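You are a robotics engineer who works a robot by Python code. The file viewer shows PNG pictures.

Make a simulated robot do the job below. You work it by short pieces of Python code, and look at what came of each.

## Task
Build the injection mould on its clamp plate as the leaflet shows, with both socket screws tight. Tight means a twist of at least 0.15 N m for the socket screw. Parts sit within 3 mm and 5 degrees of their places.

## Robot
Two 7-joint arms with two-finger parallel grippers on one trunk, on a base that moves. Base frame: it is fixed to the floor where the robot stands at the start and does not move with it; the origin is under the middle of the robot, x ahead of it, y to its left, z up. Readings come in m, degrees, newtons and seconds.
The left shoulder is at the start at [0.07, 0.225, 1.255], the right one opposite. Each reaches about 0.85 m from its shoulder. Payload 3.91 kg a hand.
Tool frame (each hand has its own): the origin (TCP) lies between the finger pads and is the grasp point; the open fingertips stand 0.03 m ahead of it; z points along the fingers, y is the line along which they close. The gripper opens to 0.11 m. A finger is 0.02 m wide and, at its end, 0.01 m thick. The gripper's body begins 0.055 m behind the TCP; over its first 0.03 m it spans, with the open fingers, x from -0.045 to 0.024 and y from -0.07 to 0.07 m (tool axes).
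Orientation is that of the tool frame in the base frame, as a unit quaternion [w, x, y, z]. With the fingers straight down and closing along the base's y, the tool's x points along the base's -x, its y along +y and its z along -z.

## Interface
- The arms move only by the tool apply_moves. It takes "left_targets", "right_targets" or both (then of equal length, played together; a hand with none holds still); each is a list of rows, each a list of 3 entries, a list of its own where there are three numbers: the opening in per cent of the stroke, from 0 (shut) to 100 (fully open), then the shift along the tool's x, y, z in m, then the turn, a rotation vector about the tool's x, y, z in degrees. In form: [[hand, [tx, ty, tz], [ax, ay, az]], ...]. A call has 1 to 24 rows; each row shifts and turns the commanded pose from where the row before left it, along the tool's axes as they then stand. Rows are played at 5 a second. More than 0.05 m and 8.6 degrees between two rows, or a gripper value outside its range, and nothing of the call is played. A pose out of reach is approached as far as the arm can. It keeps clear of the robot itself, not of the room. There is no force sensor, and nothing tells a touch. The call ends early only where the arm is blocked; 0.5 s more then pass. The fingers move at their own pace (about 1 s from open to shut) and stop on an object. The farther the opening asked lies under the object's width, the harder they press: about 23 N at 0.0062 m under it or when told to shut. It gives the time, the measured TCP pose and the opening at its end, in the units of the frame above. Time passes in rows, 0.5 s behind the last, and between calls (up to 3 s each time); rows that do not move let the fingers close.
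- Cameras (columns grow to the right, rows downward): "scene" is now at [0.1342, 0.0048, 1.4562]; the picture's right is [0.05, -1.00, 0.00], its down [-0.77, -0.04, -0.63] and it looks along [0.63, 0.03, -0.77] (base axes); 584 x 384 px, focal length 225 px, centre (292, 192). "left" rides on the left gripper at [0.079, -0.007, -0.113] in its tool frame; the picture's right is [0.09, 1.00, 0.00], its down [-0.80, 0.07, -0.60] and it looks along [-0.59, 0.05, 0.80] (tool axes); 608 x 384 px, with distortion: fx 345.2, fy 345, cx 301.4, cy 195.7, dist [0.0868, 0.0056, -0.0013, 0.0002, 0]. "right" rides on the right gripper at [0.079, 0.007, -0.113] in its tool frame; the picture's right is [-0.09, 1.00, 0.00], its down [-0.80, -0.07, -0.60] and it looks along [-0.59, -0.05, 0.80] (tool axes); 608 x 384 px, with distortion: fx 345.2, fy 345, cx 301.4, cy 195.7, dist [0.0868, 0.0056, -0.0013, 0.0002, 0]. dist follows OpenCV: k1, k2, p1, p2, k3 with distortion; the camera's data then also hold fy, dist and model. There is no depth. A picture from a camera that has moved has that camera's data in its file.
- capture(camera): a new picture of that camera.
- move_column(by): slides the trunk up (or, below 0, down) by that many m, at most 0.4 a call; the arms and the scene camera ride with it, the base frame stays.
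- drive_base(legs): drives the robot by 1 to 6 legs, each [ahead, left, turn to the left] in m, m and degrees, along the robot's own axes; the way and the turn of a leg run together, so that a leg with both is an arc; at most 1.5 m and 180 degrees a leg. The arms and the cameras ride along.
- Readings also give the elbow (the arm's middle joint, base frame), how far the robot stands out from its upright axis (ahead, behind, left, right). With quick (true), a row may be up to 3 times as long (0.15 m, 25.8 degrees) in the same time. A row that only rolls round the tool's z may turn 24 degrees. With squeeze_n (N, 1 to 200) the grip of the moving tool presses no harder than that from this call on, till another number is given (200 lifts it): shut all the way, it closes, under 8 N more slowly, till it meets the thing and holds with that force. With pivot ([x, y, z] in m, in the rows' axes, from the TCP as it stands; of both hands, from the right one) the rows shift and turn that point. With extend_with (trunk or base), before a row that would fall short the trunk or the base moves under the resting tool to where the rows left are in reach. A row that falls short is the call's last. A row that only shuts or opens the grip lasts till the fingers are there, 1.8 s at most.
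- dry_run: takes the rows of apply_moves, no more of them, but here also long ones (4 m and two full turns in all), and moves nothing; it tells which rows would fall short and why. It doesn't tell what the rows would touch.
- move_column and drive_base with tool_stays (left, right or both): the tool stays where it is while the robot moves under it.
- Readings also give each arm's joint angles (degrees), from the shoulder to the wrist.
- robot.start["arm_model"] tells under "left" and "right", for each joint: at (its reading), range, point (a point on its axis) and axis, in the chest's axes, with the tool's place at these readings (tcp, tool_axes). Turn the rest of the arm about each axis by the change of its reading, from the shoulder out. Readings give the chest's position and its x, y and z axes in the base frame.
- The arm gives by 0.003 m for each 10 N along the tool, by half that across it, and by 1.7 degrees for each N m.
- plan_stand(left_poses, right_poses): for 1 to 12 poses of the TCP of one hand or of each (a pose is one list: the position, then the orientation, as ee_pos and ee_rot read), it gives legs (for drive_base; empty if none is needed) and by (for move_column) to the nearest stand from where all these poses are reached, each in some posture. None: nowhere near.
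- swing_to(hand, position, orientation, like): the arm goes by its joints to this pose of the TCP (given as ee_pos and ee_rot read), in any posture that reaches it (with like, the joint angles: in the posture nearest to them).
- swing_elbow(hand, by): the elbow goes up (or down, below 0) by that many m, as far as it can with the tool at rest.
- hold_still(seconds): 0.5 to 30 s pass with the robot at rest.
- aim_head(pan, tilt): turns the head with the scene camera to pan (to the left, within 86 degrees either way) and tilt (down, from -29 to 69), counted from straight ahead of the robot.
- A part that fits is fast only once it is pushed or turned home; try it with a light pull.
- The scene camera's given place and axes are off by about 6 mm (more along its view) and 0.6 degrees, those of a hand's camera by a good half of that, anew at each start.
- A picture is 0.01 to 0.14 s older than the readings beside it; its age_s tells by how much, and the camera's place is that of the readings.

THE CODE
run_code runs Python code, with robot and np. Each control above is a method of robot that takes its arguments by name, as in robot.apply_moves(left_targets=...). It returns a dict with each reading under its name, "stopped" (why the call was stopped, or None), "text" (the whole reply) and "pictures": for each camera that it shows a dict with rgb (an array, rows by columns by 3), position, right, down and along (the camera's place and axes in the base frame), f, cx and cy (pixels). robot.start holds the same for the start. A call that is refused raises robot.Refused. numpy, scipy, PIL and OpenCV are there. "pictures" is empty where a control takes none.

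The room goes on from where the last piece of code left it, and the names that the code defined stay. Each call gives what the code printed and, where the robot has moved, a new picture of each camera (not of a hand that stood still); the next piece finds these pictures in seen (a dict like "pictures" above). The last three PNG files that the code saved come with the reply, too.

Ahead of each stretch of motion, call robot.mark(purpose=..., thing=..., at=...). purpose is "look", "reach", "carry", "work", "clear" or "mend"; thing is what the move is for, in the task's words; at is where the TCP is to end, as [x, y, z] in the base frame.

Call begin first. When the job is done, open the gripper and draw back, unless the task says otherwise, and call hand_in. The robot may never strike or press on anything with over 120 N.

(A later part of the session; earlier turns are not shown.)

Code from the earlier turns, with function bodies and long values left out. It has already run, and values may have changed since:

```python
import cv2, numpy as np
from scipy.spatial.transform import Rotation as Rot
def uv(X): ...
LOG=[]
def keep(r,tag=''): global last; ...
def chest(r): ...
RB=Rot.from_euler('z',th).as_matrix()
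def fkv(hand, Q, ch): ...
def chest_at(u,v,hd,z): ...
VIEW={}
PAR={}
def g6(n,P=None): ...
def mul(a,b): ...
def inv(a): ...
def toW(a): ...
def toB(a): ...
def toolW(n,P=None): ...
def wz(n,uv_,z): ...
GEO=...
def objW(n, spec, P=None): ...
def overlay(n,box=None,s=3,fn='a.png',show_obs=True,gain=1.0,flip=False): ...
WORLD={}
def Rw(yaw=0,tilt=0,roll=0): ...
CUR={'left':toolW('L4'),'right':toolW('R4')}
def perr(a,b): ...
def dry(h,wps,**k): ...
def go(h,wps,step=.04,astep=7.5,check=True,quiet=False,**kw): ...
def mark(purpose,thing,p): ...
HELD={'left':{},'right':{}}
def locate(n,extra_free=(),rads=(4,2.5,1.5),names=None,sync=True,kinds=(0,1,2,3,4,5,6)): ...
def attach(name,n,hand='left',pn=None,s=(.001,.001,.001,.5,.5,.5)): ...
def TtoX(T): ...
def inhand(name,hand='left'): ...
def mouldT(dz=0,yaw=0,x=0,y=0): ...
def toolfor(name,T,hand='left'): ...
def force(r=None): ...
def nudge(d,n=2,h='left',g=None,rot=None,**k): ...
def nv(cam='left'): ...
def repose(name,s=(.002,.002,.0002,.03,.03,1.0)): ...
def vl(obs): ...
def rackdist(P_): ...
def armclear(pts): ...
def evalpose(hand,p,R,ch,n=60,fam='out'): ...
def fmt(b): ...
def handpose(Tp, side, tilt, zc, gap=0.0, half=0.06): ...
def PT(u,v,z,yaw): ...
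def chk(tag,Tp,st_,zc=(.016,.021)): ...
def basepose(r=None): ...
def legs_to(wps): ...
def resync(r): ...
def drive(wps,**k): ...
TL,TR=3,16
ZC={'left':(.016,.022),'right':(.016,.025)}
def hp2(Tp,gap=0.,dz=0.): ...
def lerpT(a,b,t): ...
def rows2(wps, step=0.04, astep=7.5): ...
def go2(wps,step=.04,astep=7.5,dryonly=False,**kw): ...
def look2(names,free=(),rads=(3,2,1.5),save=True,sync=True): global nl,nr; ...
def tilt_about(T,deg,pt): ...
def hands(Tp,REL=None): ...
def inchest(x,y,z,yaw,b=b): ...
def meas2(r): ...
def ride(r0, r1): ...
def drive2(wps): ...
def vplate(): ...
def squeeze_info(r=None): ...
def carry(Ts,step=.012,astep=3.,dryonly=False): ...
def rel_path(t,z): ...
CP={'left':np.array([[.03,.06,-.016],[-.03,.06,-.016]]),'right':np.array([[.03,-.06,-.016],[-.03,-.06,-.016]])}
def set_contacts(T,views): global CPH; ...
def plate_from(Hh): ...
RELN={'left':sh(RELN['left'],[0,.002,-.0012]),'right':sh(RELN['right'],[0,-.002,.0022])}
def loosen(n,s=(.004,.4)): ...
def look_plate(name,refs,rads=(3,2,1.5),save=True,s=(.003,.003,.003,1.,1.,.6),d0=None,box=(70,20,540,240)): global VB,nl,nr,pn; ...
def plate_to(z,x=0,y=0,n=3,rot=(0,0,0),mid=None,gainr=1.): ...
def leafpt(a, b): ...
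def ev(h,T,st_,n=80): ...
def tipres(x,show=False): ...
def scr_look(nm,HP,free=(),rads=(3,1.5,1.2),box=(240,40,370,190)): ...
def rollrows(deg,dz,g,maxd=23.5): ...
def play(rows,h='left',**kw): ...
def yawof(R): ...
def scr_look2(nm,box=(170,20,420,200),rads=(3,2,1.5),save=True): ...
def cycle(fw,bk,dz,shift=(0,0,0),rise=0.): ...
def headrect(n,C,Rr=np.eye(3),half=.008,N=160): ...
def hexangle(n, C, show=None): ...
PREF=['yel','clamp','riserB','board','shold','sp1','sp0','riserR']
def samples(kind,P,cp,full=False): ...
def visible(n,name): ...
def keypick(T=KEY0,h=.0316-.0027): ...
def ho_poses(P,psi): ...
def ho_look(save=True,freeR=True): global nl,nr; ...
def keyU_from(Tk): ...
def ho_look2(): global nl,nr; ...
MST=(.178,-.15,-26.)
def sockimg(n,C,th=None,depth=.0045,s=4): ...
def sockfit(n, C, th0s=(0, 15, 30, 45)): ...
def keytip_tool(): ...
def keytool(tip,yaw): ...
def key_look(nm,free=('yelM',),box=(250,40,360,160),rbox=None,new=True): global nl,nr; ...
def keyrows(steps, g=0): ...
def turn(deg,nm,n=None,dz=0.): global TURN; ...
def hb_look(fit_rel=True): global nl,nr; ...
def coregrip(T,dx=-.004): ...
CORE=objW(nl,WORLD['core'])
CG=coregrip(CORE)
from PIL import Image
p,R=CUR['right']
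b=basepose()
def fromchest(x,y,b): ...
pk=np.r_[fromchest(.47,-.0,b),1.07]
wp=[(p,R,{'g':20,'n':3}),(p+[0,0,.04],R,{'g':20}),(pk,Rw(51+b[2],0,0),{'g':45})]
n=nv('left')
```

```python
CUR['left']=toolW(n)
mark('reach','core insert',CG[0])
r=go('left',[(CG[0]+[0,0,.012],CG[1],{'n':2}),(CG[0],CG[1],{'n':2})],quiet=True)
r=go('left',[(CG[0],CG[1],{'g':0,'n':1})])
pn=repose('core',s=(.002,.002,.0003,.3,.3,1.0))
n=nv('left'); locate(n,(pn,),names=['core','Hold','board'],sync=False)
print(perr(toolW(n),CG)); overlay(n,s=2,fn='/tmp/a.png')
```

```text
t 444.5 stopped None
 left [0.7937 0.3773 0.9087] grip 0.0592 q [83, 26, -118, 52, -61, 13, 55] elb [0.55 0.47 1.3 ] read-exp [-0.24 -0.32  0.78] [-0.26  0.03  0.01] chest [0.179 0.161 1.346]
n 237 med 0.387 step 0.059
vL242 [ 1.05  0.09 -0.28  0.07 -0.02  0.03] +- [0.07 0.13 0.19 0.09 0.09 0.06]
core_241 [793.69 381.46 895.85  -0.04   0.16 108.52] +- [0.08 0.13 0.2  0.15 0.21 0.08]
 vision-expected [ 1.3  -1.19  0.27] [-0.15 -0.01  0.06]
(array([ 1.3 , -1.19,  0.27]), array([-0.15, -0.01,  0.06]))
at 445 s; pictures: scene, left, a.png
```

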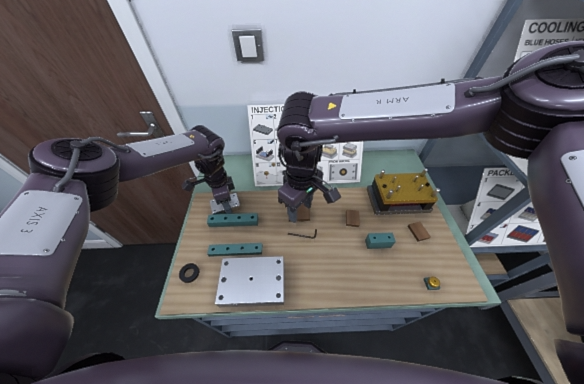

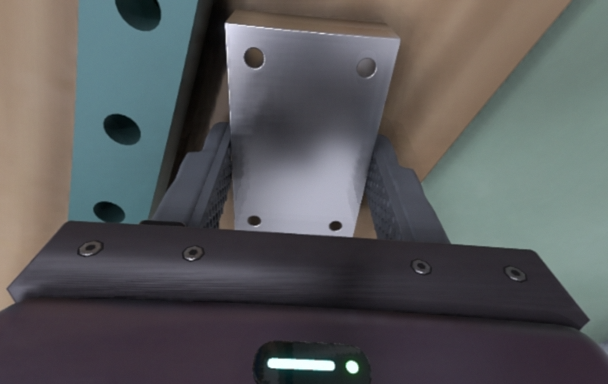

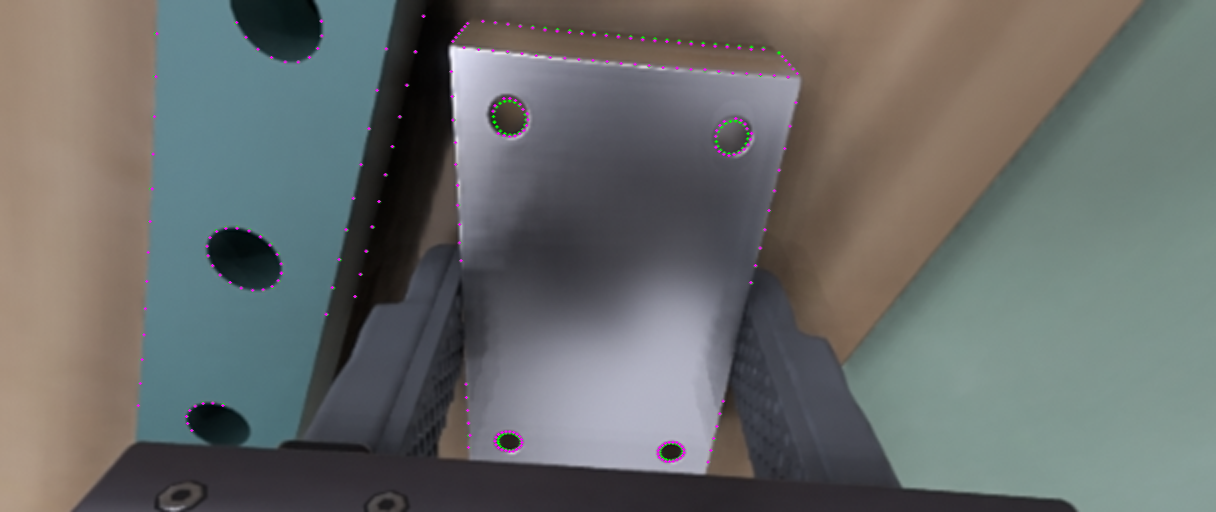

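```python
attach('core',n)
print(inhand('core'))
print(g6(WORLD['yel'][1]), WORLD['yel'], g6(WORLD['pin0'][1]),WORLD['pin0'])
for yaw in (0,180):
    T=toolfor('core',mouldT(.0853,yaw,0,.0005)); print(T[0],yawof(T[1]))
```

```text
(array([0.0053, 0.0001, 0.0123]), array([[ 1.    ,  0.0004, -0.0027],
       [ 0.0004, -1.    ,  0.0021],
       [-0.0027, -0.0021, -1.    ]]))
[ 0.      0.0011  0.0613 -0.0243  0.0067 -0.3176] ('yel', 'yelM', ('clamp', 'clamp0', 'w')) [0.038  0.02   0.0724 0.     0.     0.    ] ('pin', 'pin0M', ('red', 'redM', ('clamp', 'clamp0', 'w')))
[ 0.787  -0.2556  0.9902] -90.35972811439993
[ 0.7874 -0.245   0.9903] 89.6404240264658
at 445 s; pictures: none, as the robot has not moved
```

```python
def rel_to(T,b0,b1):
    return mul(PT(b1[0],b1[1],0,b1[2]),mul(inv(PT(b0[0],b0[1],0,b0[2])),T))
b=basepose()
TC=toolfor('core',mouldT(.0853,0,0,.0005))
TCc=rel_to((TC[0]+[0,0,.062],TC[1]),MST,b); print(TCc[0],yawof(TCc[1]))
qr=np.array([last['right_joint angles']]);zc=uv(np.array(last['chest position']))[0][2]
for w in [tuple(b),(0.166,0.005,-16.5),(.172,-.08,-21),MST]:
    T,A,pts,ax=fkv('right',qr,chest_at(w[0],w[1],w[2],zc)); print(w,armclear(pts),(pts[0,3]@RB).round(2),(T[0]@RB).round(3))
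CUR['left']=toolW(n)
p,R=CUR['left']
wp=[(p+[0,0,.02],R,{'n':2}),(p+[0,-.005,.06],R),(TCc[0],TCc[1],{})]
dry('left',wp)
```

```text
[0.7792 0.2813 1.0522] -69.65972811439993
(np.float64(0.1721748013031567), np.float64(0.16477110728589073), np.float64(-5.299999999999999)) [0.3336] [ 0.5  -0.12  1.42] [0.634 0.127 1.072]
(0.166, 0.005, -16.5) [0.1883] [ 0.44 -0.34  1.42] [ 0.611 -0.122  1.072]
(0.172, -0.08, -21) [0.1378] [ 0.42 -0.44  1.42] [ 0.606 -0.241  1.072]
(0.178, -0.15, -26.0) [0.0842] [ 0.39 -0.53  1.42] [ 0.596 -0.348  1.072]
8 rows: every row is in reach
at 445 s; pictures: scene
```

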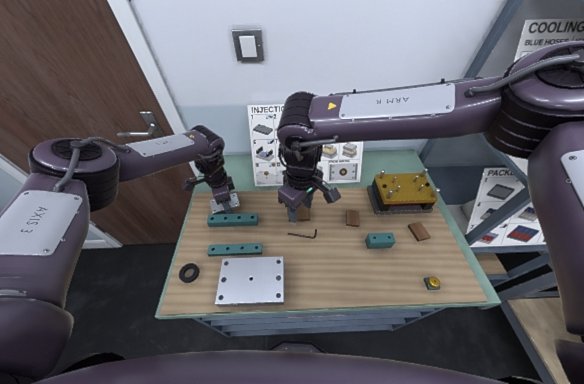

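```python
mark('carry','core insert',TC[0])
r=go('left',wp)
old=g6('coreH').copy()
n=nv('left'); locate(n,('coreH',),names=['core','Hold','hold','board'],sync=False)
print(old*[1e3,1e3,1e3,1,1,1]); overlay(n,s=2,fn='/tmp/a.png')
```

```text
t 446.7 stopped None
 left [0.7786 0.282  1.0494] grip 0.0593 q [100, 24, -114, 70, -73, 15, 72] elb [0.55 0.46 1.39] read-exp [-0.52  0.76 -2.85] [-0.3   0.02  0.03] chest [0.179 0.162 1.345]
n 199 med 0.427 step 0.085
vL243 [ 0.35 -0.35  0.09 -0.01 -0.04 -0.09] +- [0.27 0.32 0.51 0.09 0.09 0.08]
coreH [ -5.42   0.18 -12.09  -0.6    0.53 179.84] +- [0.06 0.05 0.16 0.25 0.15 0.07]
 vision-expected [ 0.07  0.36 -2.92] [-0.2 -0.  -0. ]
[ -5.3142   0.1343 -12.3222  -0.1211   0.1544 179.976 ]
at 447 s; pictures: scene, left, a.png
```

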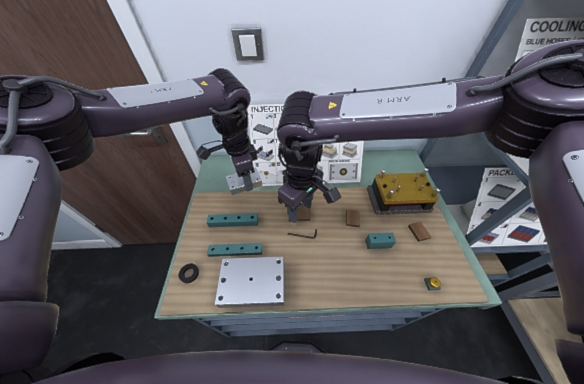

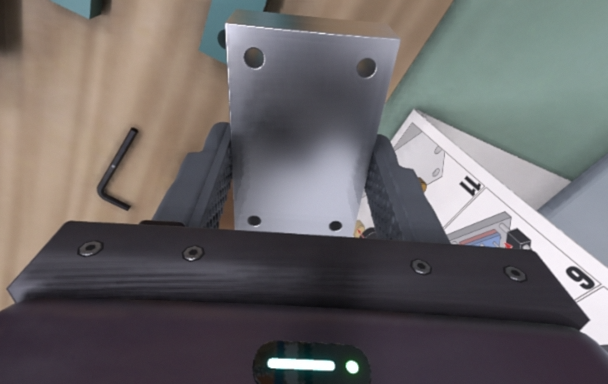

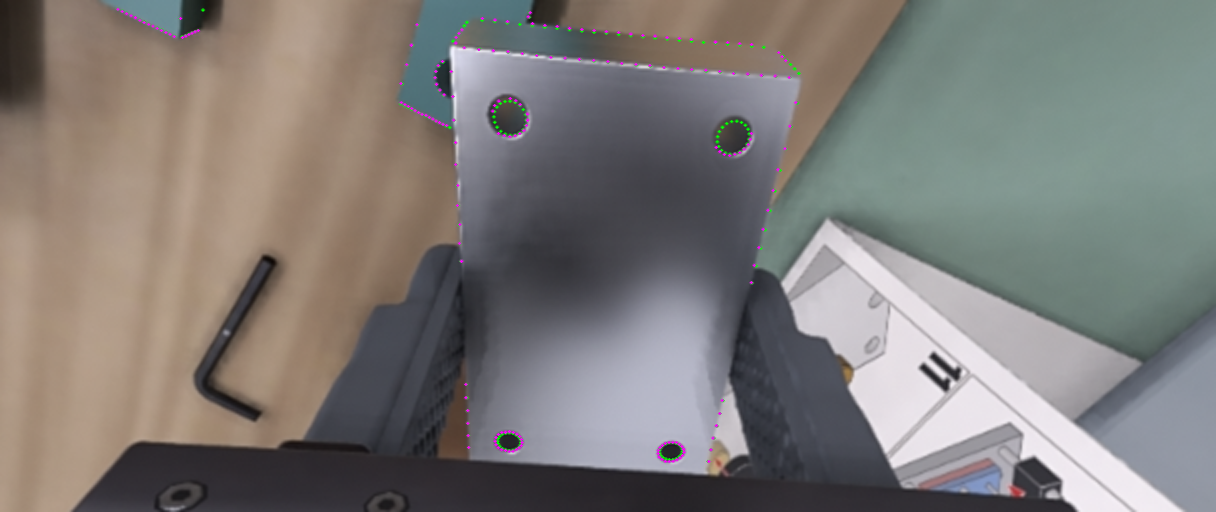

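```python
r=drive([(0.166,0.005,-16.5),MST])
n=nv('left'); overlay(n,s=2,fn='/tmp/a.png')
```

```text
t 449.7 stopped None
 left [ 0.7837 -0.2493  1.0499] grip 0.0593 q [100, 24, -115, 69, -74, 15, 72] elb [ 0.63 -0.    1.39] read-exp [0. 0. 0.] [0. 0. 0.]
 right [ 0.5994 -0.3487  1.067 ] grip 0.0499 q [105, 9, -111, 90, -71, 15, 120] elb [ 0.39 -0.53  1.42] read-exp [0. 0. 0.] [0. 0. 0.] chest [ 0.184 -0.148  1.346]
base [  0.1708  -0.1455 -26.2   ]
at 450 s; pictures: scene, right, left, a.png
```

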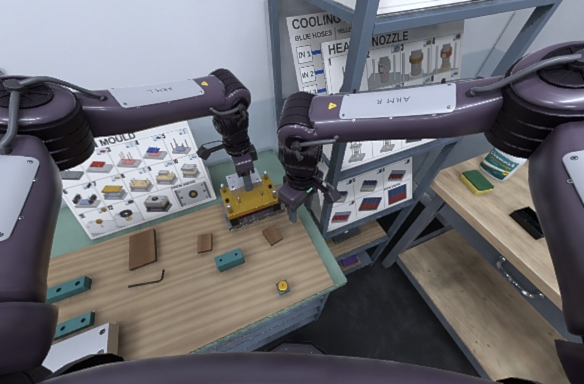

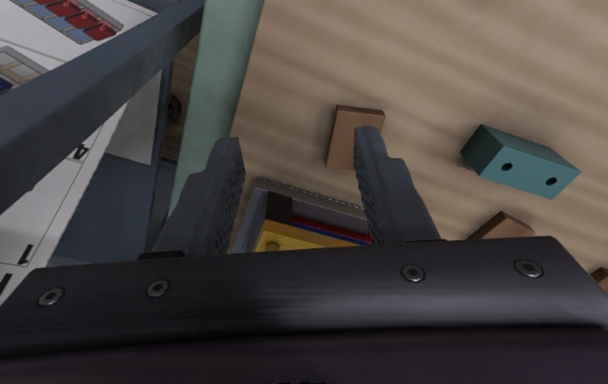

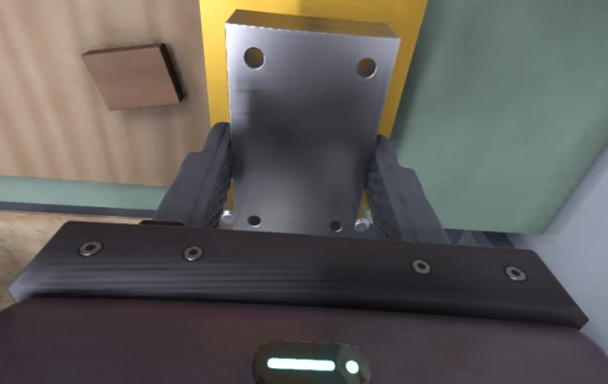

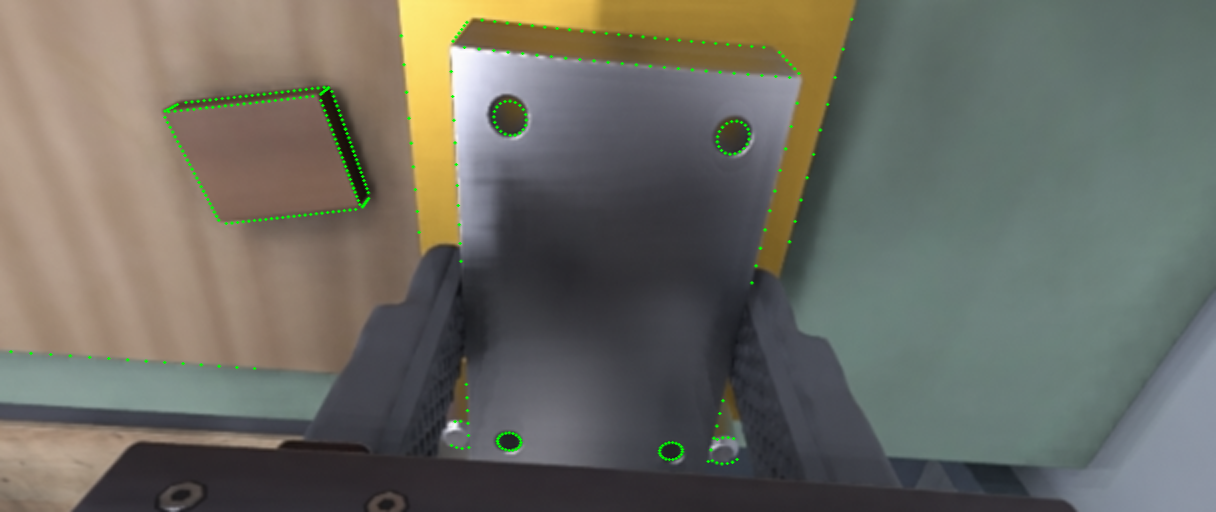

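```python
n=nv('left'); loosen(n,(.004,.4)); locate(n,(),names=['core','yel','riserB','board','pil0','pil1','pil2','pil3'],rads=(5,3,1.5),sync=False)
TC=toolfor('core',mouldT(.0853,0,0,.0005)); print(perr(toolW(n),TC))
a=overlay(n,s=2,fn='/tmp/a.png')
m=nv('right'); loosen(m,(.004,.4)); locate(m,(),names=PREF,rads=(6,3,1.5),sync=False); a=overlay(m,s=2,fn='/tmp/b.png')
```

```text
n 363 med 0.276 step 0.005
vL245 [-0.35  0.63  0.62 -0.3  -0.23  0.1 ] +- [0.22 0.47 0.26 0.18 0.08 0.09]
 vision-expected [ 0.06 -0.11 -0.04] [-0.37 -0.22  0.12]
(array([-3.11,  6.22, 59.81]), array([ 0.32,  0.26, -0.24]))
n 509 med 0.147 step 0.023
vR246 [ 0.49 -0.59 -0.41  0.19 -0.17  0.11] +- [0.41 0.26 0.29 0.07 0.11 0.05]
 vision-expected [ 0.57 -1.15  0.09] [ 0.15 -0.16  0.12]
at 450 s; pictures: a.png, b.png
```

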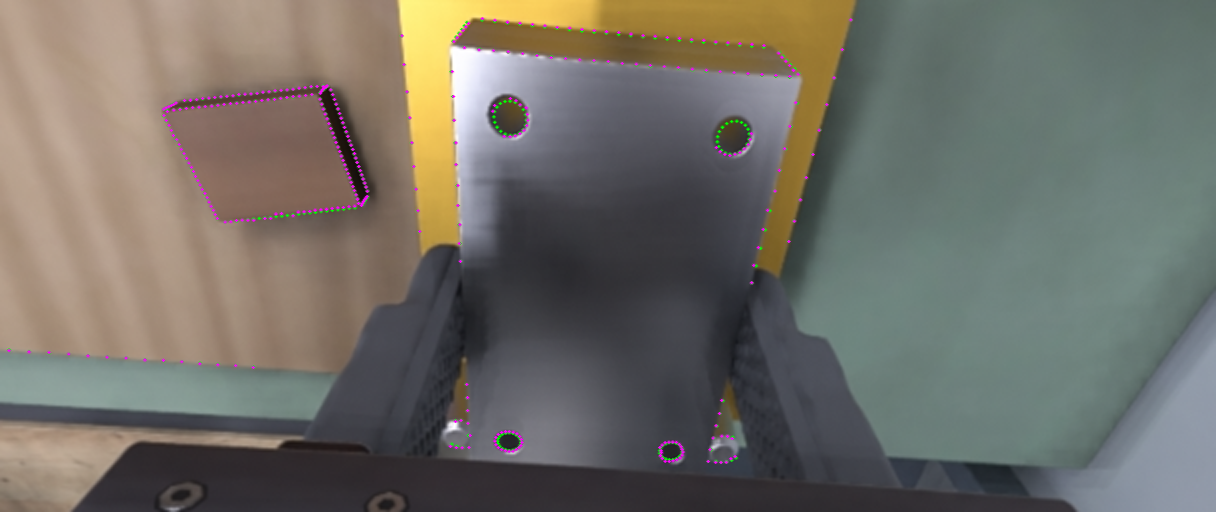

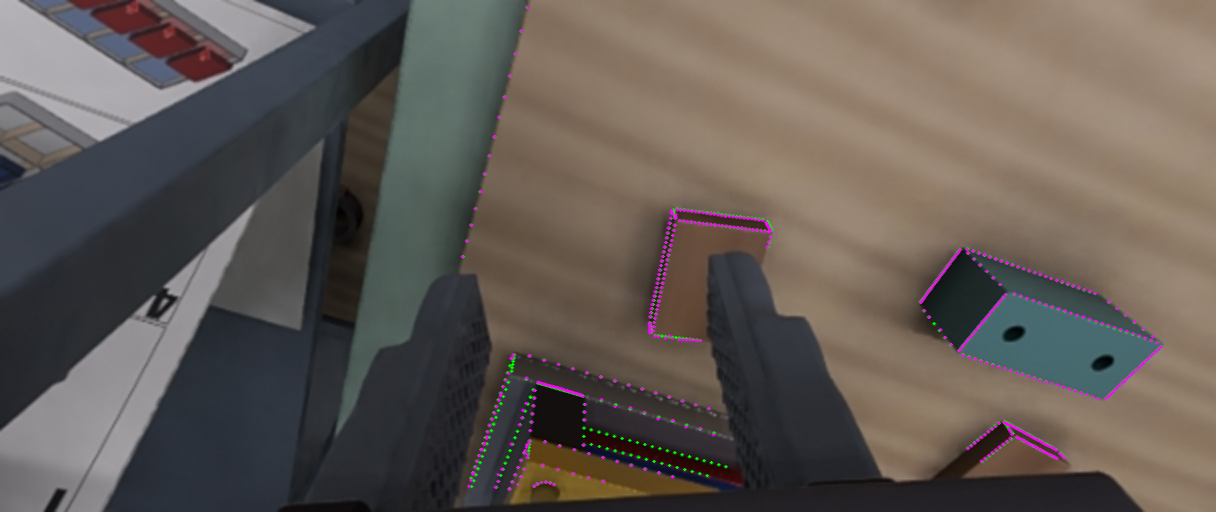

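```python
for k in('pin','core','yel','pil','cav'): print(k,GEO.get(k))
for nm in ['pin0','pin1','pin2','pin3','pil0','pil1','pil2','pil3','red','blue']:
    print(nm,WORLD[nm][:2],g6(WORLD[nm][1]).round(4), mul(inv(mouldT()),objW(n,WORLD[nm]))[0].round(4))
for k,c in list(VIEW.items())[-75:]:
    if c['cam']!='scene':
        T=toolW(k);print(k,T[0].round(3),round(yawof(T[1])),end=' | ')
```

```text
pin <function <lambda> at 0x7f516c4deb60>
core <function <lambda> at 0x7f516c447060>
yel <function <lambda> at 0x7f516c446e80>
pil <function <lambda> at 0x7f516c2c9940>
cav <function <lambda> at 0x7f516c446fc0>
pin0 ('pin', 'pin0M') [0.038  0.02   0.0724 0.     0.     0.    ] [-0.0376 -0.0197  0.0844]
pin1 ('pin', 'pin1M') [ 0.038  -0.02    0.0724  0.      0.      0.    ] [-0.0378  0.0203  0.0843]
pin2 ('pin', 'pin2M') [-0.038   0.02    0.0724  0.      0.      0.    ] [ 0.0384 -0.0194  0.0843]
pin3 ('pin', 'pin3M') [-0.038  -0.02    0.0724  0.      0.      0.    ] [0.0382 0.0206 0.0842]
pil0 ('pil', 'pil0M') [-0.074 -0.045  0.096  0.     0.     0.   ] [-0.074 -0.045  0.096]
pil1 ('pil', 'pil1M') [-0.074  0.045  0.096  0.     0.     0.   ] [-0.074  0.045  0.096]
pil2 ('pil', 'pil2M') [ 0.074 -0.045  0.096  0.     0.     0.   ] [ 0.074 -0.045  0.096]
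pil3 ('pil', 'pil3M') [0.074 0.045 0.096 0.    0.    0.   ] [0.074 0.045 0.096]
red ('red', 'redM') [  0.0002   0.0002   0.0119  -0.1611   0.0712 180.2169] [0.0002 0.0002 0.0119]
blue ('blue', 'blueM') [ 0.0003  0.0003  0.022  -0.0024  0.0173  0.1569] [0.0003 0.0003 0.022 ]
L172 [ 0.619 -0.108  0.988] -90 | L173 [ 0.619 -0.108  0.973] -90 | L174 [ 0.619 -0.108  0.973] -90 | L175 [ 0.789 -0.179  1.076] -20 | L176 [ 0.788 -0.176  1.059] -20 | L177 [ 0.788 -0.178  1.05 ] -20 | L178 [ 0.788 -0.175  1.029] -20 | L179 [ 0.789 -0.178  0.997] -20 | L180 [ 0.789 -0.176  0.991] -20 | L181 [ 0.788 -0.177  0.991] -12 | L182 [ 0.789 -0.178  0.991] -12 | L183 [ 0.788 -0.176  0.987] -12 | L184 [ 0.789 -0.175  0.986] -12 | L185 [ 0.788 -0.177  0.986] 43 | R186 [0.664 0.126 0.932] 76 | R187 [0.663 0.127 0.905] 77 | R188 [0.661 0.127 0.902] 77 | R189 [0.661 0.128 0.922] 77 | R190 [0.634 0.112 1.012] 57 | L191 [0.636 0.142 1.119] 167 | R192 [0.634 0.111 0.994] -167 | L193 [0.635 0.142 1.12 ] 167 | R194 [0.633 0.112 0.994] -145 | L195 [0.634 0.141 1.06 ] 167 | R196 [0.623 0.063 0.993] -126 | L197 [0.634 0.14  1.06 ] 167 | L198 [ 0.784 -0.33   1.072] -116 | R199 [ 0.534 -0.391  1.03 ] 156 | L200 [ 0.785 -0.33   1.065] -116 | R201 [ 0.534 -0.391  1.03 ] 152 | L202 [ 0.784 -0.331  1.063] -116 | R203 [ 0.533 -0.391  1.03 ] 138 | L204 [ 0.785 -0.331  1.06 ] -116 | R205 [ 0.534 -0.391  1.03 ] 153 | L206 [ 0.785 -0.331  1.058] -116 | R207 [ 0.534 -0.391  1.03 ] 156 | L208 [ 0.783 -0.33   1.058] -125 | R209 [ 0.534 -0.391  1.03 ] 157 | L210 [ 0.783 -0.33   1.058] -131 | R211 [ 0.534 -0.39   1.03 ] 162 | L212 [ 0.788 -0.183  1.071] -126 | R213 [ 0.534 -0.39   1.03 ] -174 | L214 [ 0.785 -0.184  1.064] -125 | R215 [ 0.534 -0.39   1.03 ] -176 | L216 [ 0.784 -0.18   1.063] -125 | R217 [ 0.534 -0.39   1.03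 ] 179 | L218 [ 0.784 -0.182  1.062] -124 | R219 [ 0.534 -0.39   1.03 ] 174 | L220 [ 0.785 -0.183  1.062] -125 | R221 [ 0.534 -0.39   1.03 ] 175 | L222 [ 0.784 -0.183  1.062] -125 | R223 [ 0.533 -0.39   1.03 ] 171 | L224 [ 0.785 -0.182  1.058] -118 | R225 [ 0.534 -0.391  1.03 ] 162 | L226 [ 0.784 -0.18   1.058] -133 | R227 [ 0.534 -0.39   1.03 ] 171 | R228 [0.595 0.067 1.03 ] -152 | L229 [0.652 0.19  1.094] 151 | R230 [0.635 0.147 1.028] 169 | L231 [0.652 0.189 1.094] 151 | R232 [0.641 0.162 1.027] -169 | L233 [0.652 0.189 1.094] 151 | R234 [0.64  0.163 1.026] -164 | R235 [0.665 0.126 0.942] 77 | L237 [0.815 0.447 0.95 ] -71 | R238 [0.663 0.127 0.903] 77 | L239 [0.794 0.378 0.942] -71 | L240 [0.794 0.378 0.942] -71 | L241 [0.794 0.378 0.941] -71 | L242 [0.795 0.376 0.908] -71 | L243 [0.779 0.282 1.049] -70 | L244 [ 0.784 -0.25   1.049] -91 | L245 [ 0.784 -0.249  1.05 ] -90 | R246 [ 0.6   -0.35   1.067] 25 |
at 450 s; pictures: none, as the robot has not moved
```

```python
for k in('pin','core','yel','cav'): print(k,GEO[k]())
Image.fromarray(np.vstack([overlay(k,(0,0,608,260),2,fn=None,gain=1.2) for k in('L175','L198','L212')])).save('/tmp/a.png')
```

```text
Traceback (most recent call last):
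  File "code222", line 1, in <module>
    for k in('pin','core','yel','cav'): print(k,GEO[k]())
                                                ~~~~~~^^
TypeError: <lambda>() missing 1 required positional argument: 'P'
at 450 s; pictures: none, as the robot has not moved
```

```python
for k in('pin','core','yel','cav'): print(k,[ (x[0],)+tuple(np.round(v,4) if isinstance(v,float) else v for v in x[1:]) for x in GEO[k](PAR)])
Image.fromarray(np.vstack([overlay(k,(0,0,608,260),2,fn=None,gain=1.2) for k in('L175','L198','L212')])).save('/tmp/a.png')
```

```text
pin [('cyl', 0, 0, np.float64(0.0025), np.float64(-0.0714), np.float64(-0.0015), 0), ('cyl', 0, 0, np.float64(0.0051), np.float64(-0.0749), np.float64(-0.0744), 1)]
core [('box', np.float64(0.0968), np.float64(0.0597), np.float64(0.0235)), ('hole', np.float64(0.038), np.float64(0.02), np.float64(0.0029)), ('hole', np.float64(0.038), np.float64(-0.02), np.float64(0.0029)), ('hole', np.float64(-0.038), np.float64(0.02), np.float64(0.0029)), ('hole', np.float64(-0.038), np.float64(-0.02), np.float64(0.0029))]
yel [('box', np.float64(0.1743), np.float64(0.1201), np.float64(0.0159)), ('hole', np.float64(0.074), np.float64(0.045), np.float64(0.0063)), ('hole', np.float64(0.074), np.float64(-0.045), np.float64(0.0063)), ('hole', np.float64(-0.074), np.float64(0.045), np.float64(0.0063)), ('hole', np.float64(-0.074), np.float64(-0.045), np.float64(0.0063)), ('hole', np.float64(0.074), 0, np.float64(0.0042)), ('hole', np.float64(-0.074), 0, np.float64(0.0042)), ('hole', np.float64(0.038), np.float64(0.02), np.float64(0.003)), ('hole', np.float64(0.038), np.float64(-0.02), np.float64(0.003)), ('hole', np.float64(-0.038), np.float64(0.02), np.float64(0.003)), ('hole', np.float64(-0.038), np.float64(-0.02), np.float64(0.003))]
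cav [('box', np.float64(0.1736), np.float64(0.1196), np.float64(0.039)), ('hole', np.float64(0.074), np.float64(0.045), np.float64(0.0066)), ('hole', np.float64(0.074), np.float64(-0.045), np.float64(0.0066)), ('hole', np.float64(-0.074), np.float64(0.045), np.float64(0.0066)), ('hole', np.float64(-0.074), np.float64(-0.045), np.float64(0.0066)), ('hole', np.float64(0.074), 0, np.float64(0.0065)), ('hole', np.float64(-0.074), 0, np.float64(0.0065)), ('hole', 0, 0, np.float64(0.004))]
at 450 s; pictures: a.png
```

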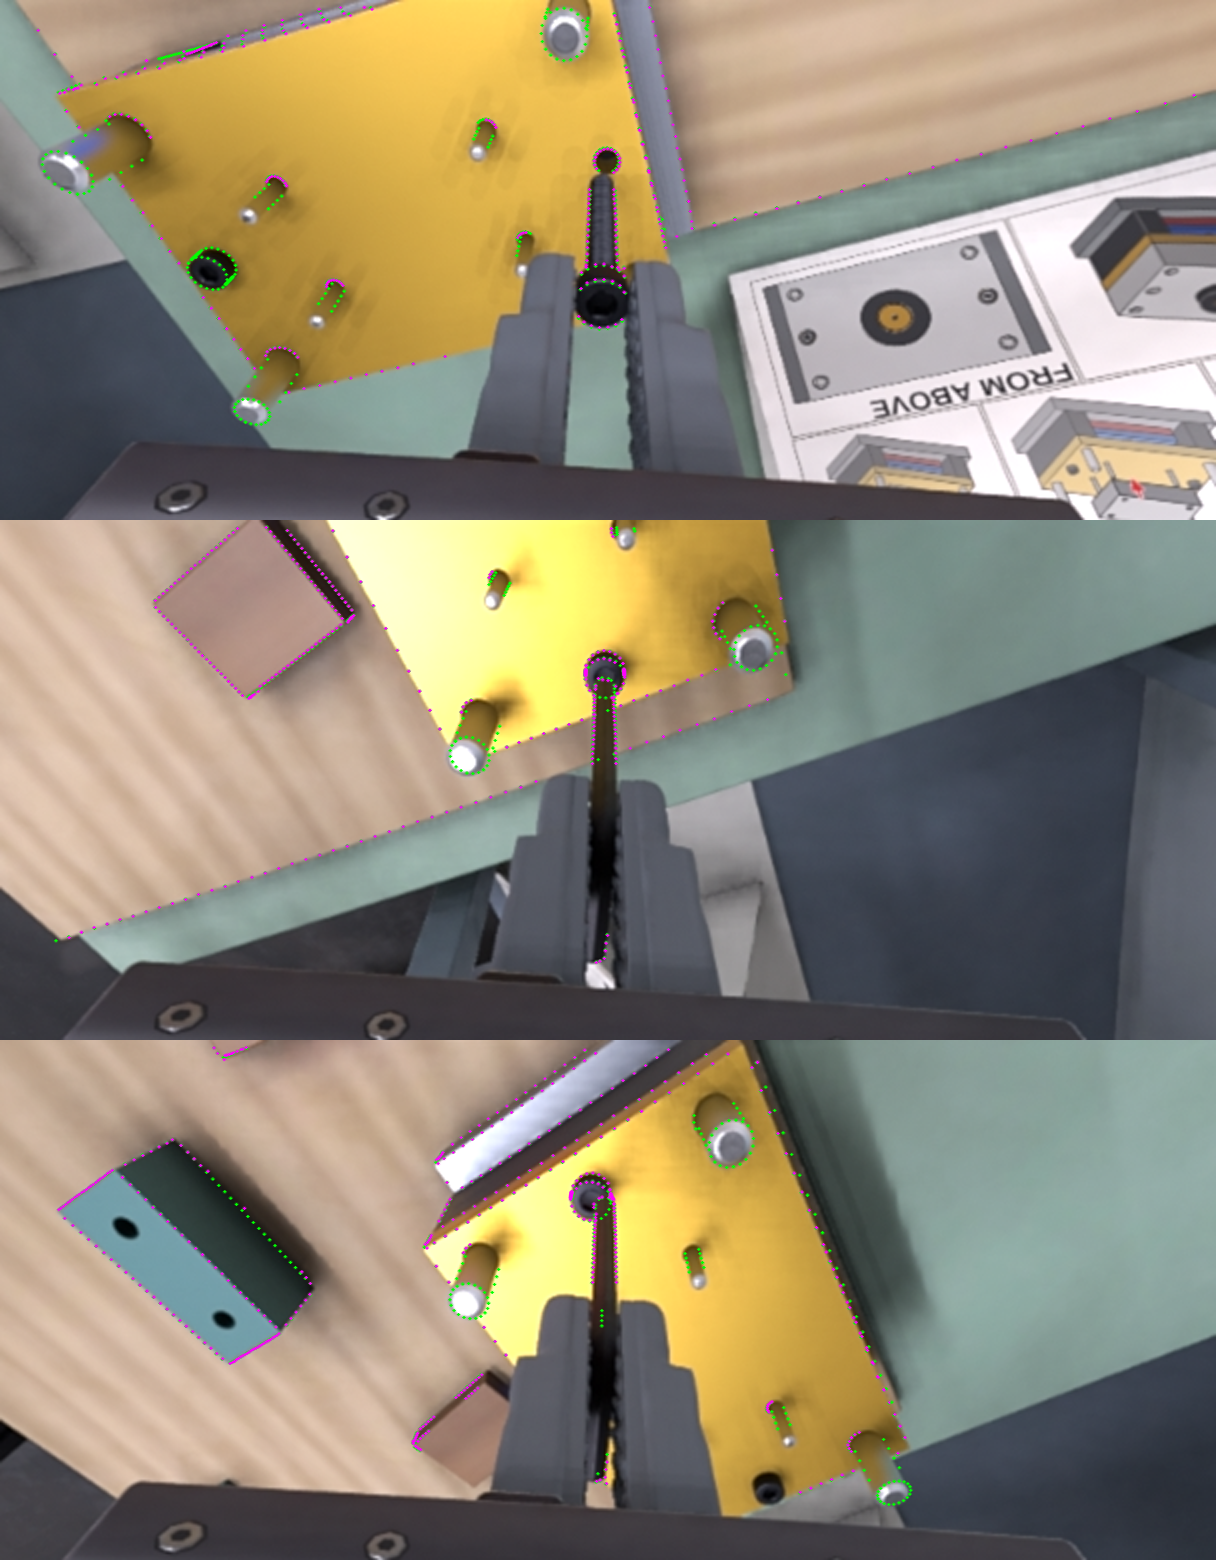

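```python
Mi=inv(mouldT())
for k,pts in dict(L175=[(477.5,153),(248.5,216),(316.5,322),(521,270)],L198=[(493,82),(625.5,19)],L212=[(698,242),(788.5,401)]).items():
    for p in pts:
        w=wz(k,(p[0]/2-.25,p[1]/2-.25),mouldT(.083)[0][2]);print(k,(Mi[0]+Mi[1]@np.array(w).ravel()[:3]).round(4)*1e3)
```

```text
L175 [38.  19.7 83. ]
L175 [-39.9  19.1  83. ]
L175 [-39.2 -21.4  83. ]
L175 [ 37.8 -20.8  83. ]
L198 [-39.2  21.   83. ]
L198 [-37.8 -19.5  83. ]
L212 [ 37.4 -18.7  83. ]
L212 [-39.5 -19.4  83. ]
at 450 s; pictures: none, as the robot has not moved
```

```python
CUR['left']=toolW(n)
def coreT(dz): return toolfor('core',mouldT(dz,-.1,-.0003,.0004))
T=coreT(.118)
r=go('left',[(T[0]+[0,0,.006],T[1],{'n':2}),(T[0],T[1],{'n':1})])
CREF=['core','yel','riserB','board','pil0','pil1','pil2','pil3','scr0','scr1','clamp']
def corelook():
    global n
    n=nv('left'); loosen(n,(.002,.25)); locate(n,(),names=CREF,rads=(4,2.5,1.5),sync=False)
    O=mul(inv(mouldT()),objW(n,VIEW[n]['objs']['core'])); print('core in mould',(TtoX(O)*np.array([1e3]*3+[1]*3)).round(2))
    overlay(n,s=2,fn='/tmp/a.png')
corelook()
```

```text
t 450.9 stopped None
 left [ 0.788  -0.2564  1.0233] grip 0.0593 q [97, 22, -115, 66, -71, 14, 71] elb [ 0.64 -0.01  1.37] read-exp [ 1.11 -0.45  0.55] [ 0.06  0.12 -0.27] chest [ 0.184 -0.147  1.346]
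n 348 med 0.277 step 0.015
vL247 [-1.42  0.86  0.46 -0.21 -0.19  0.09] +- [0.17 0.39 0.23 0.15 0.08 0.1 ]
 vision-expected [-0.06  0.3   0.83] [-0.09 -0.01 -0.19]
core in mould [ -0.02   0.44 118.82  -0.01   0.09  -0.29]
at 451 s; pictures: scene, left, a.png
```

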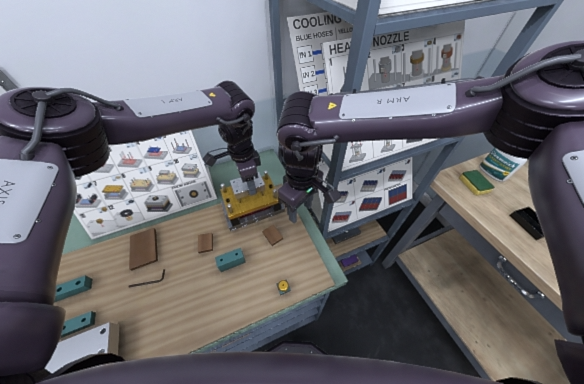

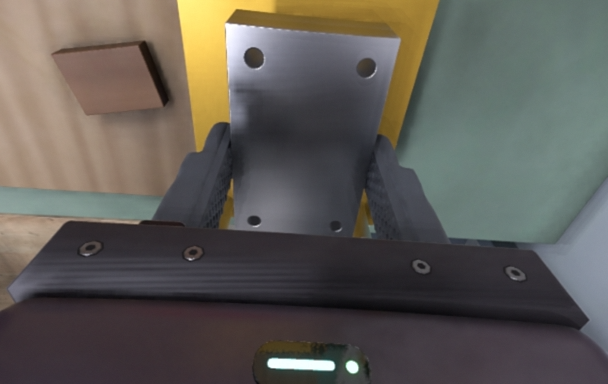

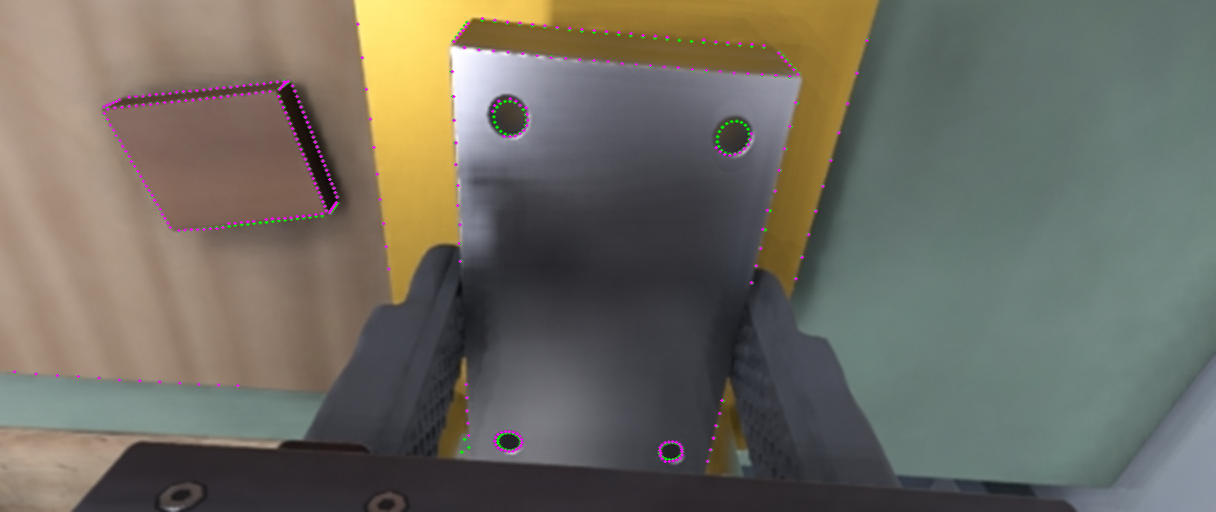

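```python
r=nudge([0,0,-.018],n=4)
corelook()
```

```text
t 452.1 stopped None
 left [ 0.7878 -0.2556  1.0044] grip 0.0593 q [95, 21, -115, 65, -70, 13, 71] elb [ 0.64 -0.02  1.36] read-exp [ 0.93  0.33 -0.35] [ 0.14  0.2  -0.27] chest [ 0.184 -0.147  1.346]
n 336 med 0.278 step 0.001
vL248 [-0.35  0.35  0.89 -0.21 -0.22  0.06] +- [0.14 0.35 0.2  0.14 0.07 0.09]
 vision-expected [0.74 0.69 0.97] [-0.06  0.02 -0.21]
core in mould [  0.38  -0.34 100.97   0.02   0.07  -0.31]
at 452 s; pictures: scene, left, a.png
```

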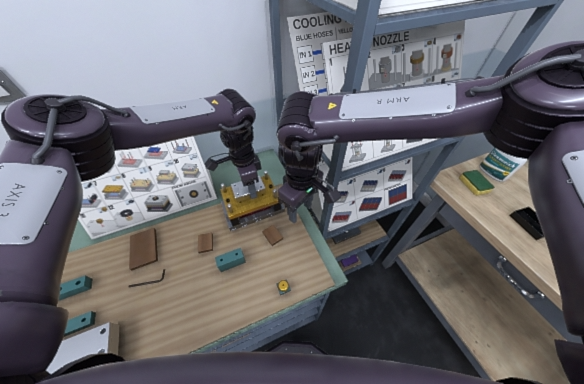

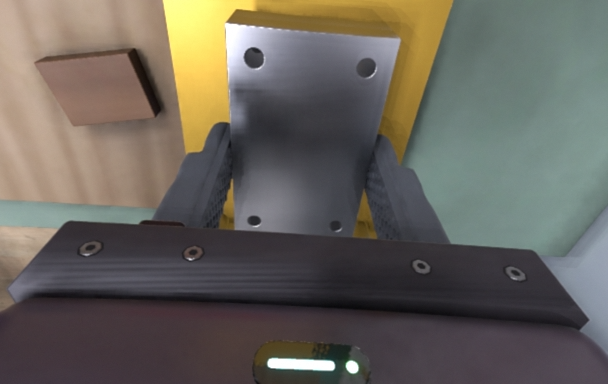

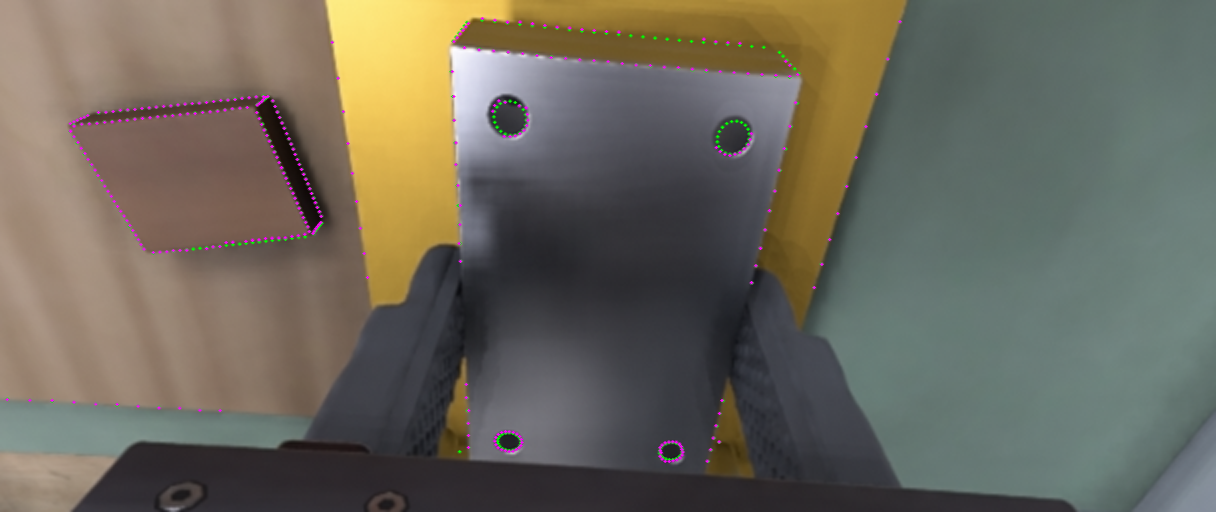

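```python
r=nudge([0,0,-.0185],n=4)
corelook(); print(force())
```

```text
t 453.2 stopped None
 left [ 0.7875 -0.2555  0.9908] grip 0.0593 q [93, 21, -116, 63, -68, 13, 70] elb [ 0.63 -0.02  1.35] read-exp [0.62 0.4  4.55] [ 0.14  0.2  -0.27] chest [ 0.182 -0.146  1.346]
n 348 med 0.308 step 0.004
vL249 [-0.55  0.76  0.65 -0.24 -0.17  0.11] +- [0.13 0.36 0.18 0.15 0.07 0.1 ]
 vision-expected [0.18 1.   5.4 ] [-0.03  0.08 -0.17]
core in mould [ 0.68  0.24 86.9   0.08  0.03 -0.27]
[ 0.1822 -0.1457  1.346 ]
at 453 s; pictures: scene, left, a.png
```

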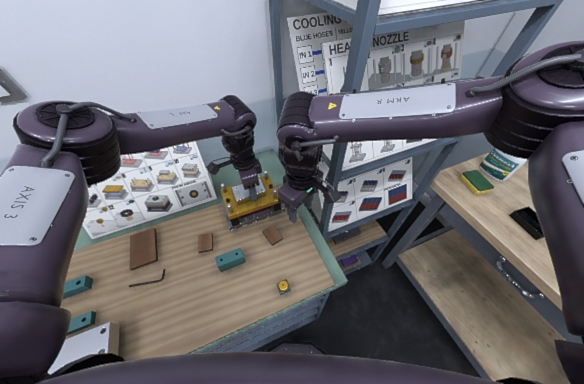

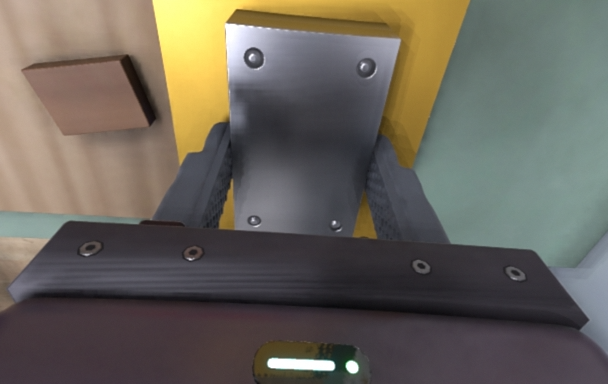

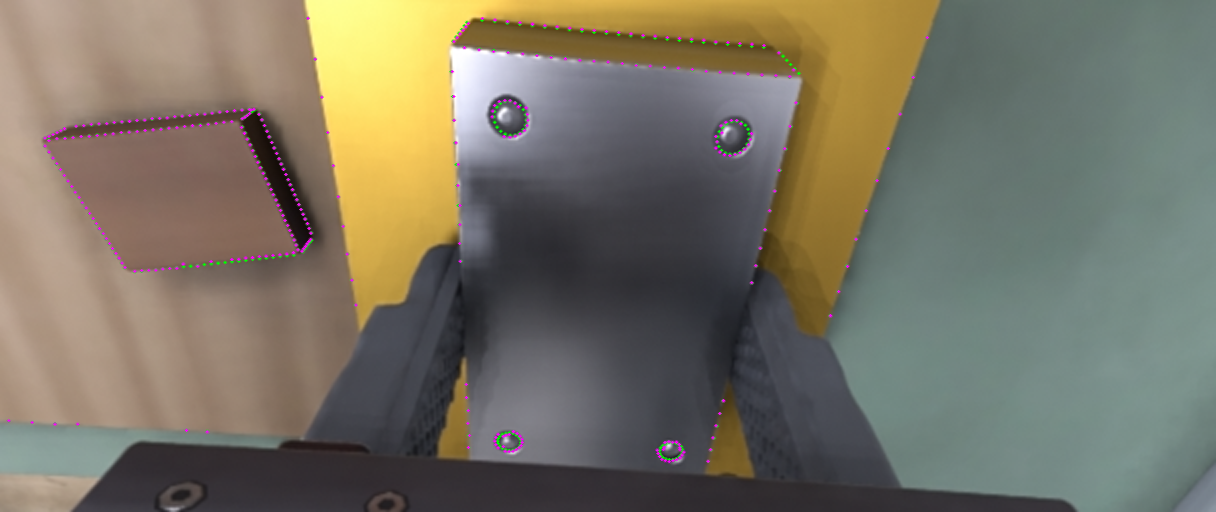

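```python
print(RELN, TL, TR); print(WORLD['cav'],g6(WORLD['cav'][1]))
print(robot.start['arm_model']['left']['range'],robot.start['arm_model']['right']['range'])
```

```text
{'left': (array([-0.0012,  0.0608,  0.0135]), array([[ 0.0047,  1.    , -0.0002],
       [ 0.9969, -0.0047, -0.0785],
       [-0.0785,  0.0001, -0.9969]])), 'right': (array([-0.0018, -0.0646,  0.0146]), array([[-0.0045, -1.    ,  0.0013],
       [-0.9613,  0.0047,  0.2756],
       [-0.2756,  0.    , -0.9613]]))} 3 16
('cav', 'cav0', 'w') [ 0.5114  0.2635  0.9244 -0.0011  0.0008 89.1319]
[[-66.0, 170.0], [-23.0, 147.0], [-147.0, 147.0], [2.0, 144.0], [-84.0, 84.0], [-115.0, 115.0], [-172.0, 172.0]] [[-66.0, 170.0], [-23.0, 147.0], [-147.0, 147.0], [2.0, 144.0], [-84.0, 84.0], [-115.0, 115.0], [-172.0, 172.0]]
at 453 s; pictures: none, as the robot has not moved
```

```python
print(ZC,CP)
for i,(tag,r) in enumerate(LOG):
    try:
        if abs(r['left_grip_width']-.0497)<.003 and abs(r['right_grip_width']-.0497)<.003:
            m=meas2(r);c,Rc=chest(r);b_=basepose(r);cw=toW((c,Rc));Tb=PT(b_[0],b_[1],0,b_[2]);cl=mul(inv(Tb),cw)
            print(i,'%.1f'%r['time'],m['left'][0].round(4),m['right'][0].round(4),'chest',(cl[0]*1e3).round(1),np.degrees(Rot.from_matrix(cl[1]).as_rotvec()).round(2),b_.round(3),np.round(r['left_joint angles']).astype(int).tolist(),np.round(r['right_joint angles']).astype(int).tolist())
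    except Exception as e: pass
```

```text
{'left': (0.016, 0.022), 'right': (0.016, 0.025)} {'left': array([[ 0.03 ,  0.06 , -0.016],
       [-0.03 ,  0.06 , -0.016]]), 'right': array([[ 0.03 , -0.06 , -0.016],
       [-0.03 , -0.06 , -0.016]])}
123 236.0 [0.7794 0.1988 0.9465] [0.7776 0.0344 0.9464] chest [   4.4   -2.6 1343.3] [-0.    0.32 -0.1 ] [0.174 0.071 2.7  ] [83, 8, -108, 45, -69, 11, 36] [91, 12, -125, 60, -44, 25, 61]
124 237.8 [0.7748 0.1914 0.9056] [0.7737 0.0409 0.9061] chest [   4.4   -2.6 1343.3] [-0.    0.32 -0.1 ] [0.174 0.071 2.7  ] [78, 4, -110, 38, -66, 11, 35] [86, 9, -126, 54, -42, 25, 60]
125 238.9 [0.7754 0.1878 0.9041] [0.7772 0.0413 0.9047] chest [   4.2   -2.2 1342.5] [-0.01  0.29 -0.1 ] [0.174 0.071 2.7  ] [78, 3, -110, 36, -66, 12, 35] [85, 8, -126, 53, -42, 26, 60]
126 239.7 [0.7765 0.1875 0.9103] [0.7763 0.0402 0.9108] chest [   6.8   -2.7 1341.3] [ 0.    0.36 -0.11] [0.174 0.071 2.7  ] [79, 4, -110, 38, -67, 11, 35] [86, 9, -126, 54, -43, 25, 60]
127 240.6 [0.7771 0.1881 0.9106] [0.7773 0.0404 0.9084] chest [   7.1   -2.7 1341.3] [ 0.    0.38 -0.1 ] [0.174 0.071 2.7  ] [79, 3, -110, 38, -67, 10, 36] [86, 8, -126, 53, -43, 25, 60]
128 241.3 [0.7766 0.187  0.9173] [0.7773 0.0413 0.9131] chest [   7.    -2.7 1341.3] [ 0.    0.37 -0.1 ] [0.174 0.071 2.7  ] [80, 4, -109, 40, -68, 10, 36] [86, 8, -126, 54, -44, 25, 60]
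129 242.1 [0.777  0.1887 0.9171] [0.7777 0.0427 0.9149] chest [   7.2   -2.6 1341.3] [-0.    0.38 -0.1 ] [0.174 0.071 2.7  ] [80, 5, -109, 40, -68, 10, 36] [87, 8, -126, 54, -44, 25, 60]
130 243.4 [0.7676 0.1894 0.9193] [0.7693 0.0406 0.9155] chest [   8.7    0.3 1343.3] [-0.01  0.34 -0.  ] [0.163 0.069 2.6  ] [80, 5, -109, 41, -68, 9, 37] [87, 8, -126, 54, -44, 25, 60]
131 244.3 [0.7698 0.1888 0.9246] [0.7694 0.0419 0.9198] chest [   8.4   -0.3 1341.7] [ 0.    0.38 -0.  ] [0.163 0.069 2.6  ] [80, 6, -108, 41, -68, 10, 37] [87, 8, -126, 55, -45, 25, 60]
132 247.6 [0.7911 0.2566 0.9913] [0.7192 0.1293 0.9821] chest [   9.6    1.9 1348.1] [-0.06  0.37 -0.  ] [0.163 0.069 2.6  ] [89, 10, -116, 42, -71, 21, 2] [89, 8, -111, 71, -56, 4, 99]
133 250.4 [0.8083 0.3053 1.0407] [0.6808 0.2356 1.0304] chest [   9.8    2.4 1348.1] [-0.07  0.38 -0.  ] [0.163 0.069 2.6  ] [97, 10, -128, 39, -70, 34, -32] [88, -11, -100, 61, -72, -7, 136]
134 251.0 [0.8087 0.3062 1.0403] [0.682  0.2355 1.0341] chest [   9.8    2.4 1348.1] [-0.08  0.37 -0.  ] [0.163 0.069 2.6  ] [96, 10, -128, 38, -70, 34, -32] [89, -11, -100, 61, -72, -7, 136]
135 255.3 [ 0.8587 -0.2575  1.0395] [ 0.712  -0.2572  1.0349] chest [  12.8   -1.3 1347.9] [ 0.12  0.48 -0.01] [  0.177  -0.15  -26.2  ] [96, 9, -129, 38, -71, 35, -32] [89, -11, -99, 61, -72, -7, 136]
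136 257.4 [ 0.8575 -0.2496  1.0189] [ 0.7111 -0.2497  1.0142] chest [  12.7    2.4 1347.8] [-0.09  0.38 -0.01] [  0.177  -0.15  -26.2  ] [95, 10, -128, 39, -69, 32, -31] [86, -11, -101, 61, -70, -9, 136]
137 258.8 [ 0.8583 -0.2493  1.0077] [ 0.7127 -0.2497  1.0018] chest [  12.6    2.5 1347.8] [-0.09  0.37 -0.01] [  0.177  -0.15  -26.2  ] [93, 10, -128, 38, -68, 32, -31] [85, -11, -102, 60, -68, -10, 135]
138 259.9 [ 0.8583 -0.2493  0.998 ] [ 0.7125 -0.2491  0.9897] chest [  12.7    2.4 1347.8] [-0.08  0.38 -0.01] [  0.177  -0.15  -26.2  ] [92, 9, -129, 36, -67, 32, -31] [84, -11, -102, 60, -67, -10, 134]
139 261.2 [ 0.8583 -0.2504  0.9766] [ 0.7109 -0.2491  0.9715] chest [  12.6    2.7 1347.8] [-0.1   0.37 -0.01] [  0.177  -0.15  -26.2  ] [88, 5, -133, 29, -66, 37, -32] [82, -12, -103, 56, -66, -10, 133]
140 262.3 [ 0.8587 -0.2497  0.9644] [ 0.7122 -0.2486  0.9594] chest [   9.     2.8 1348.9] [-0.05  0.31 -0.02] [  0.177  -0.15  -26.2  ] [86, 4, -134, 26, -64, 38, -32] [80, -14, -104, 54, -65, -10, 132]
at 453 s; pictures: none, as the robot has not moved
```

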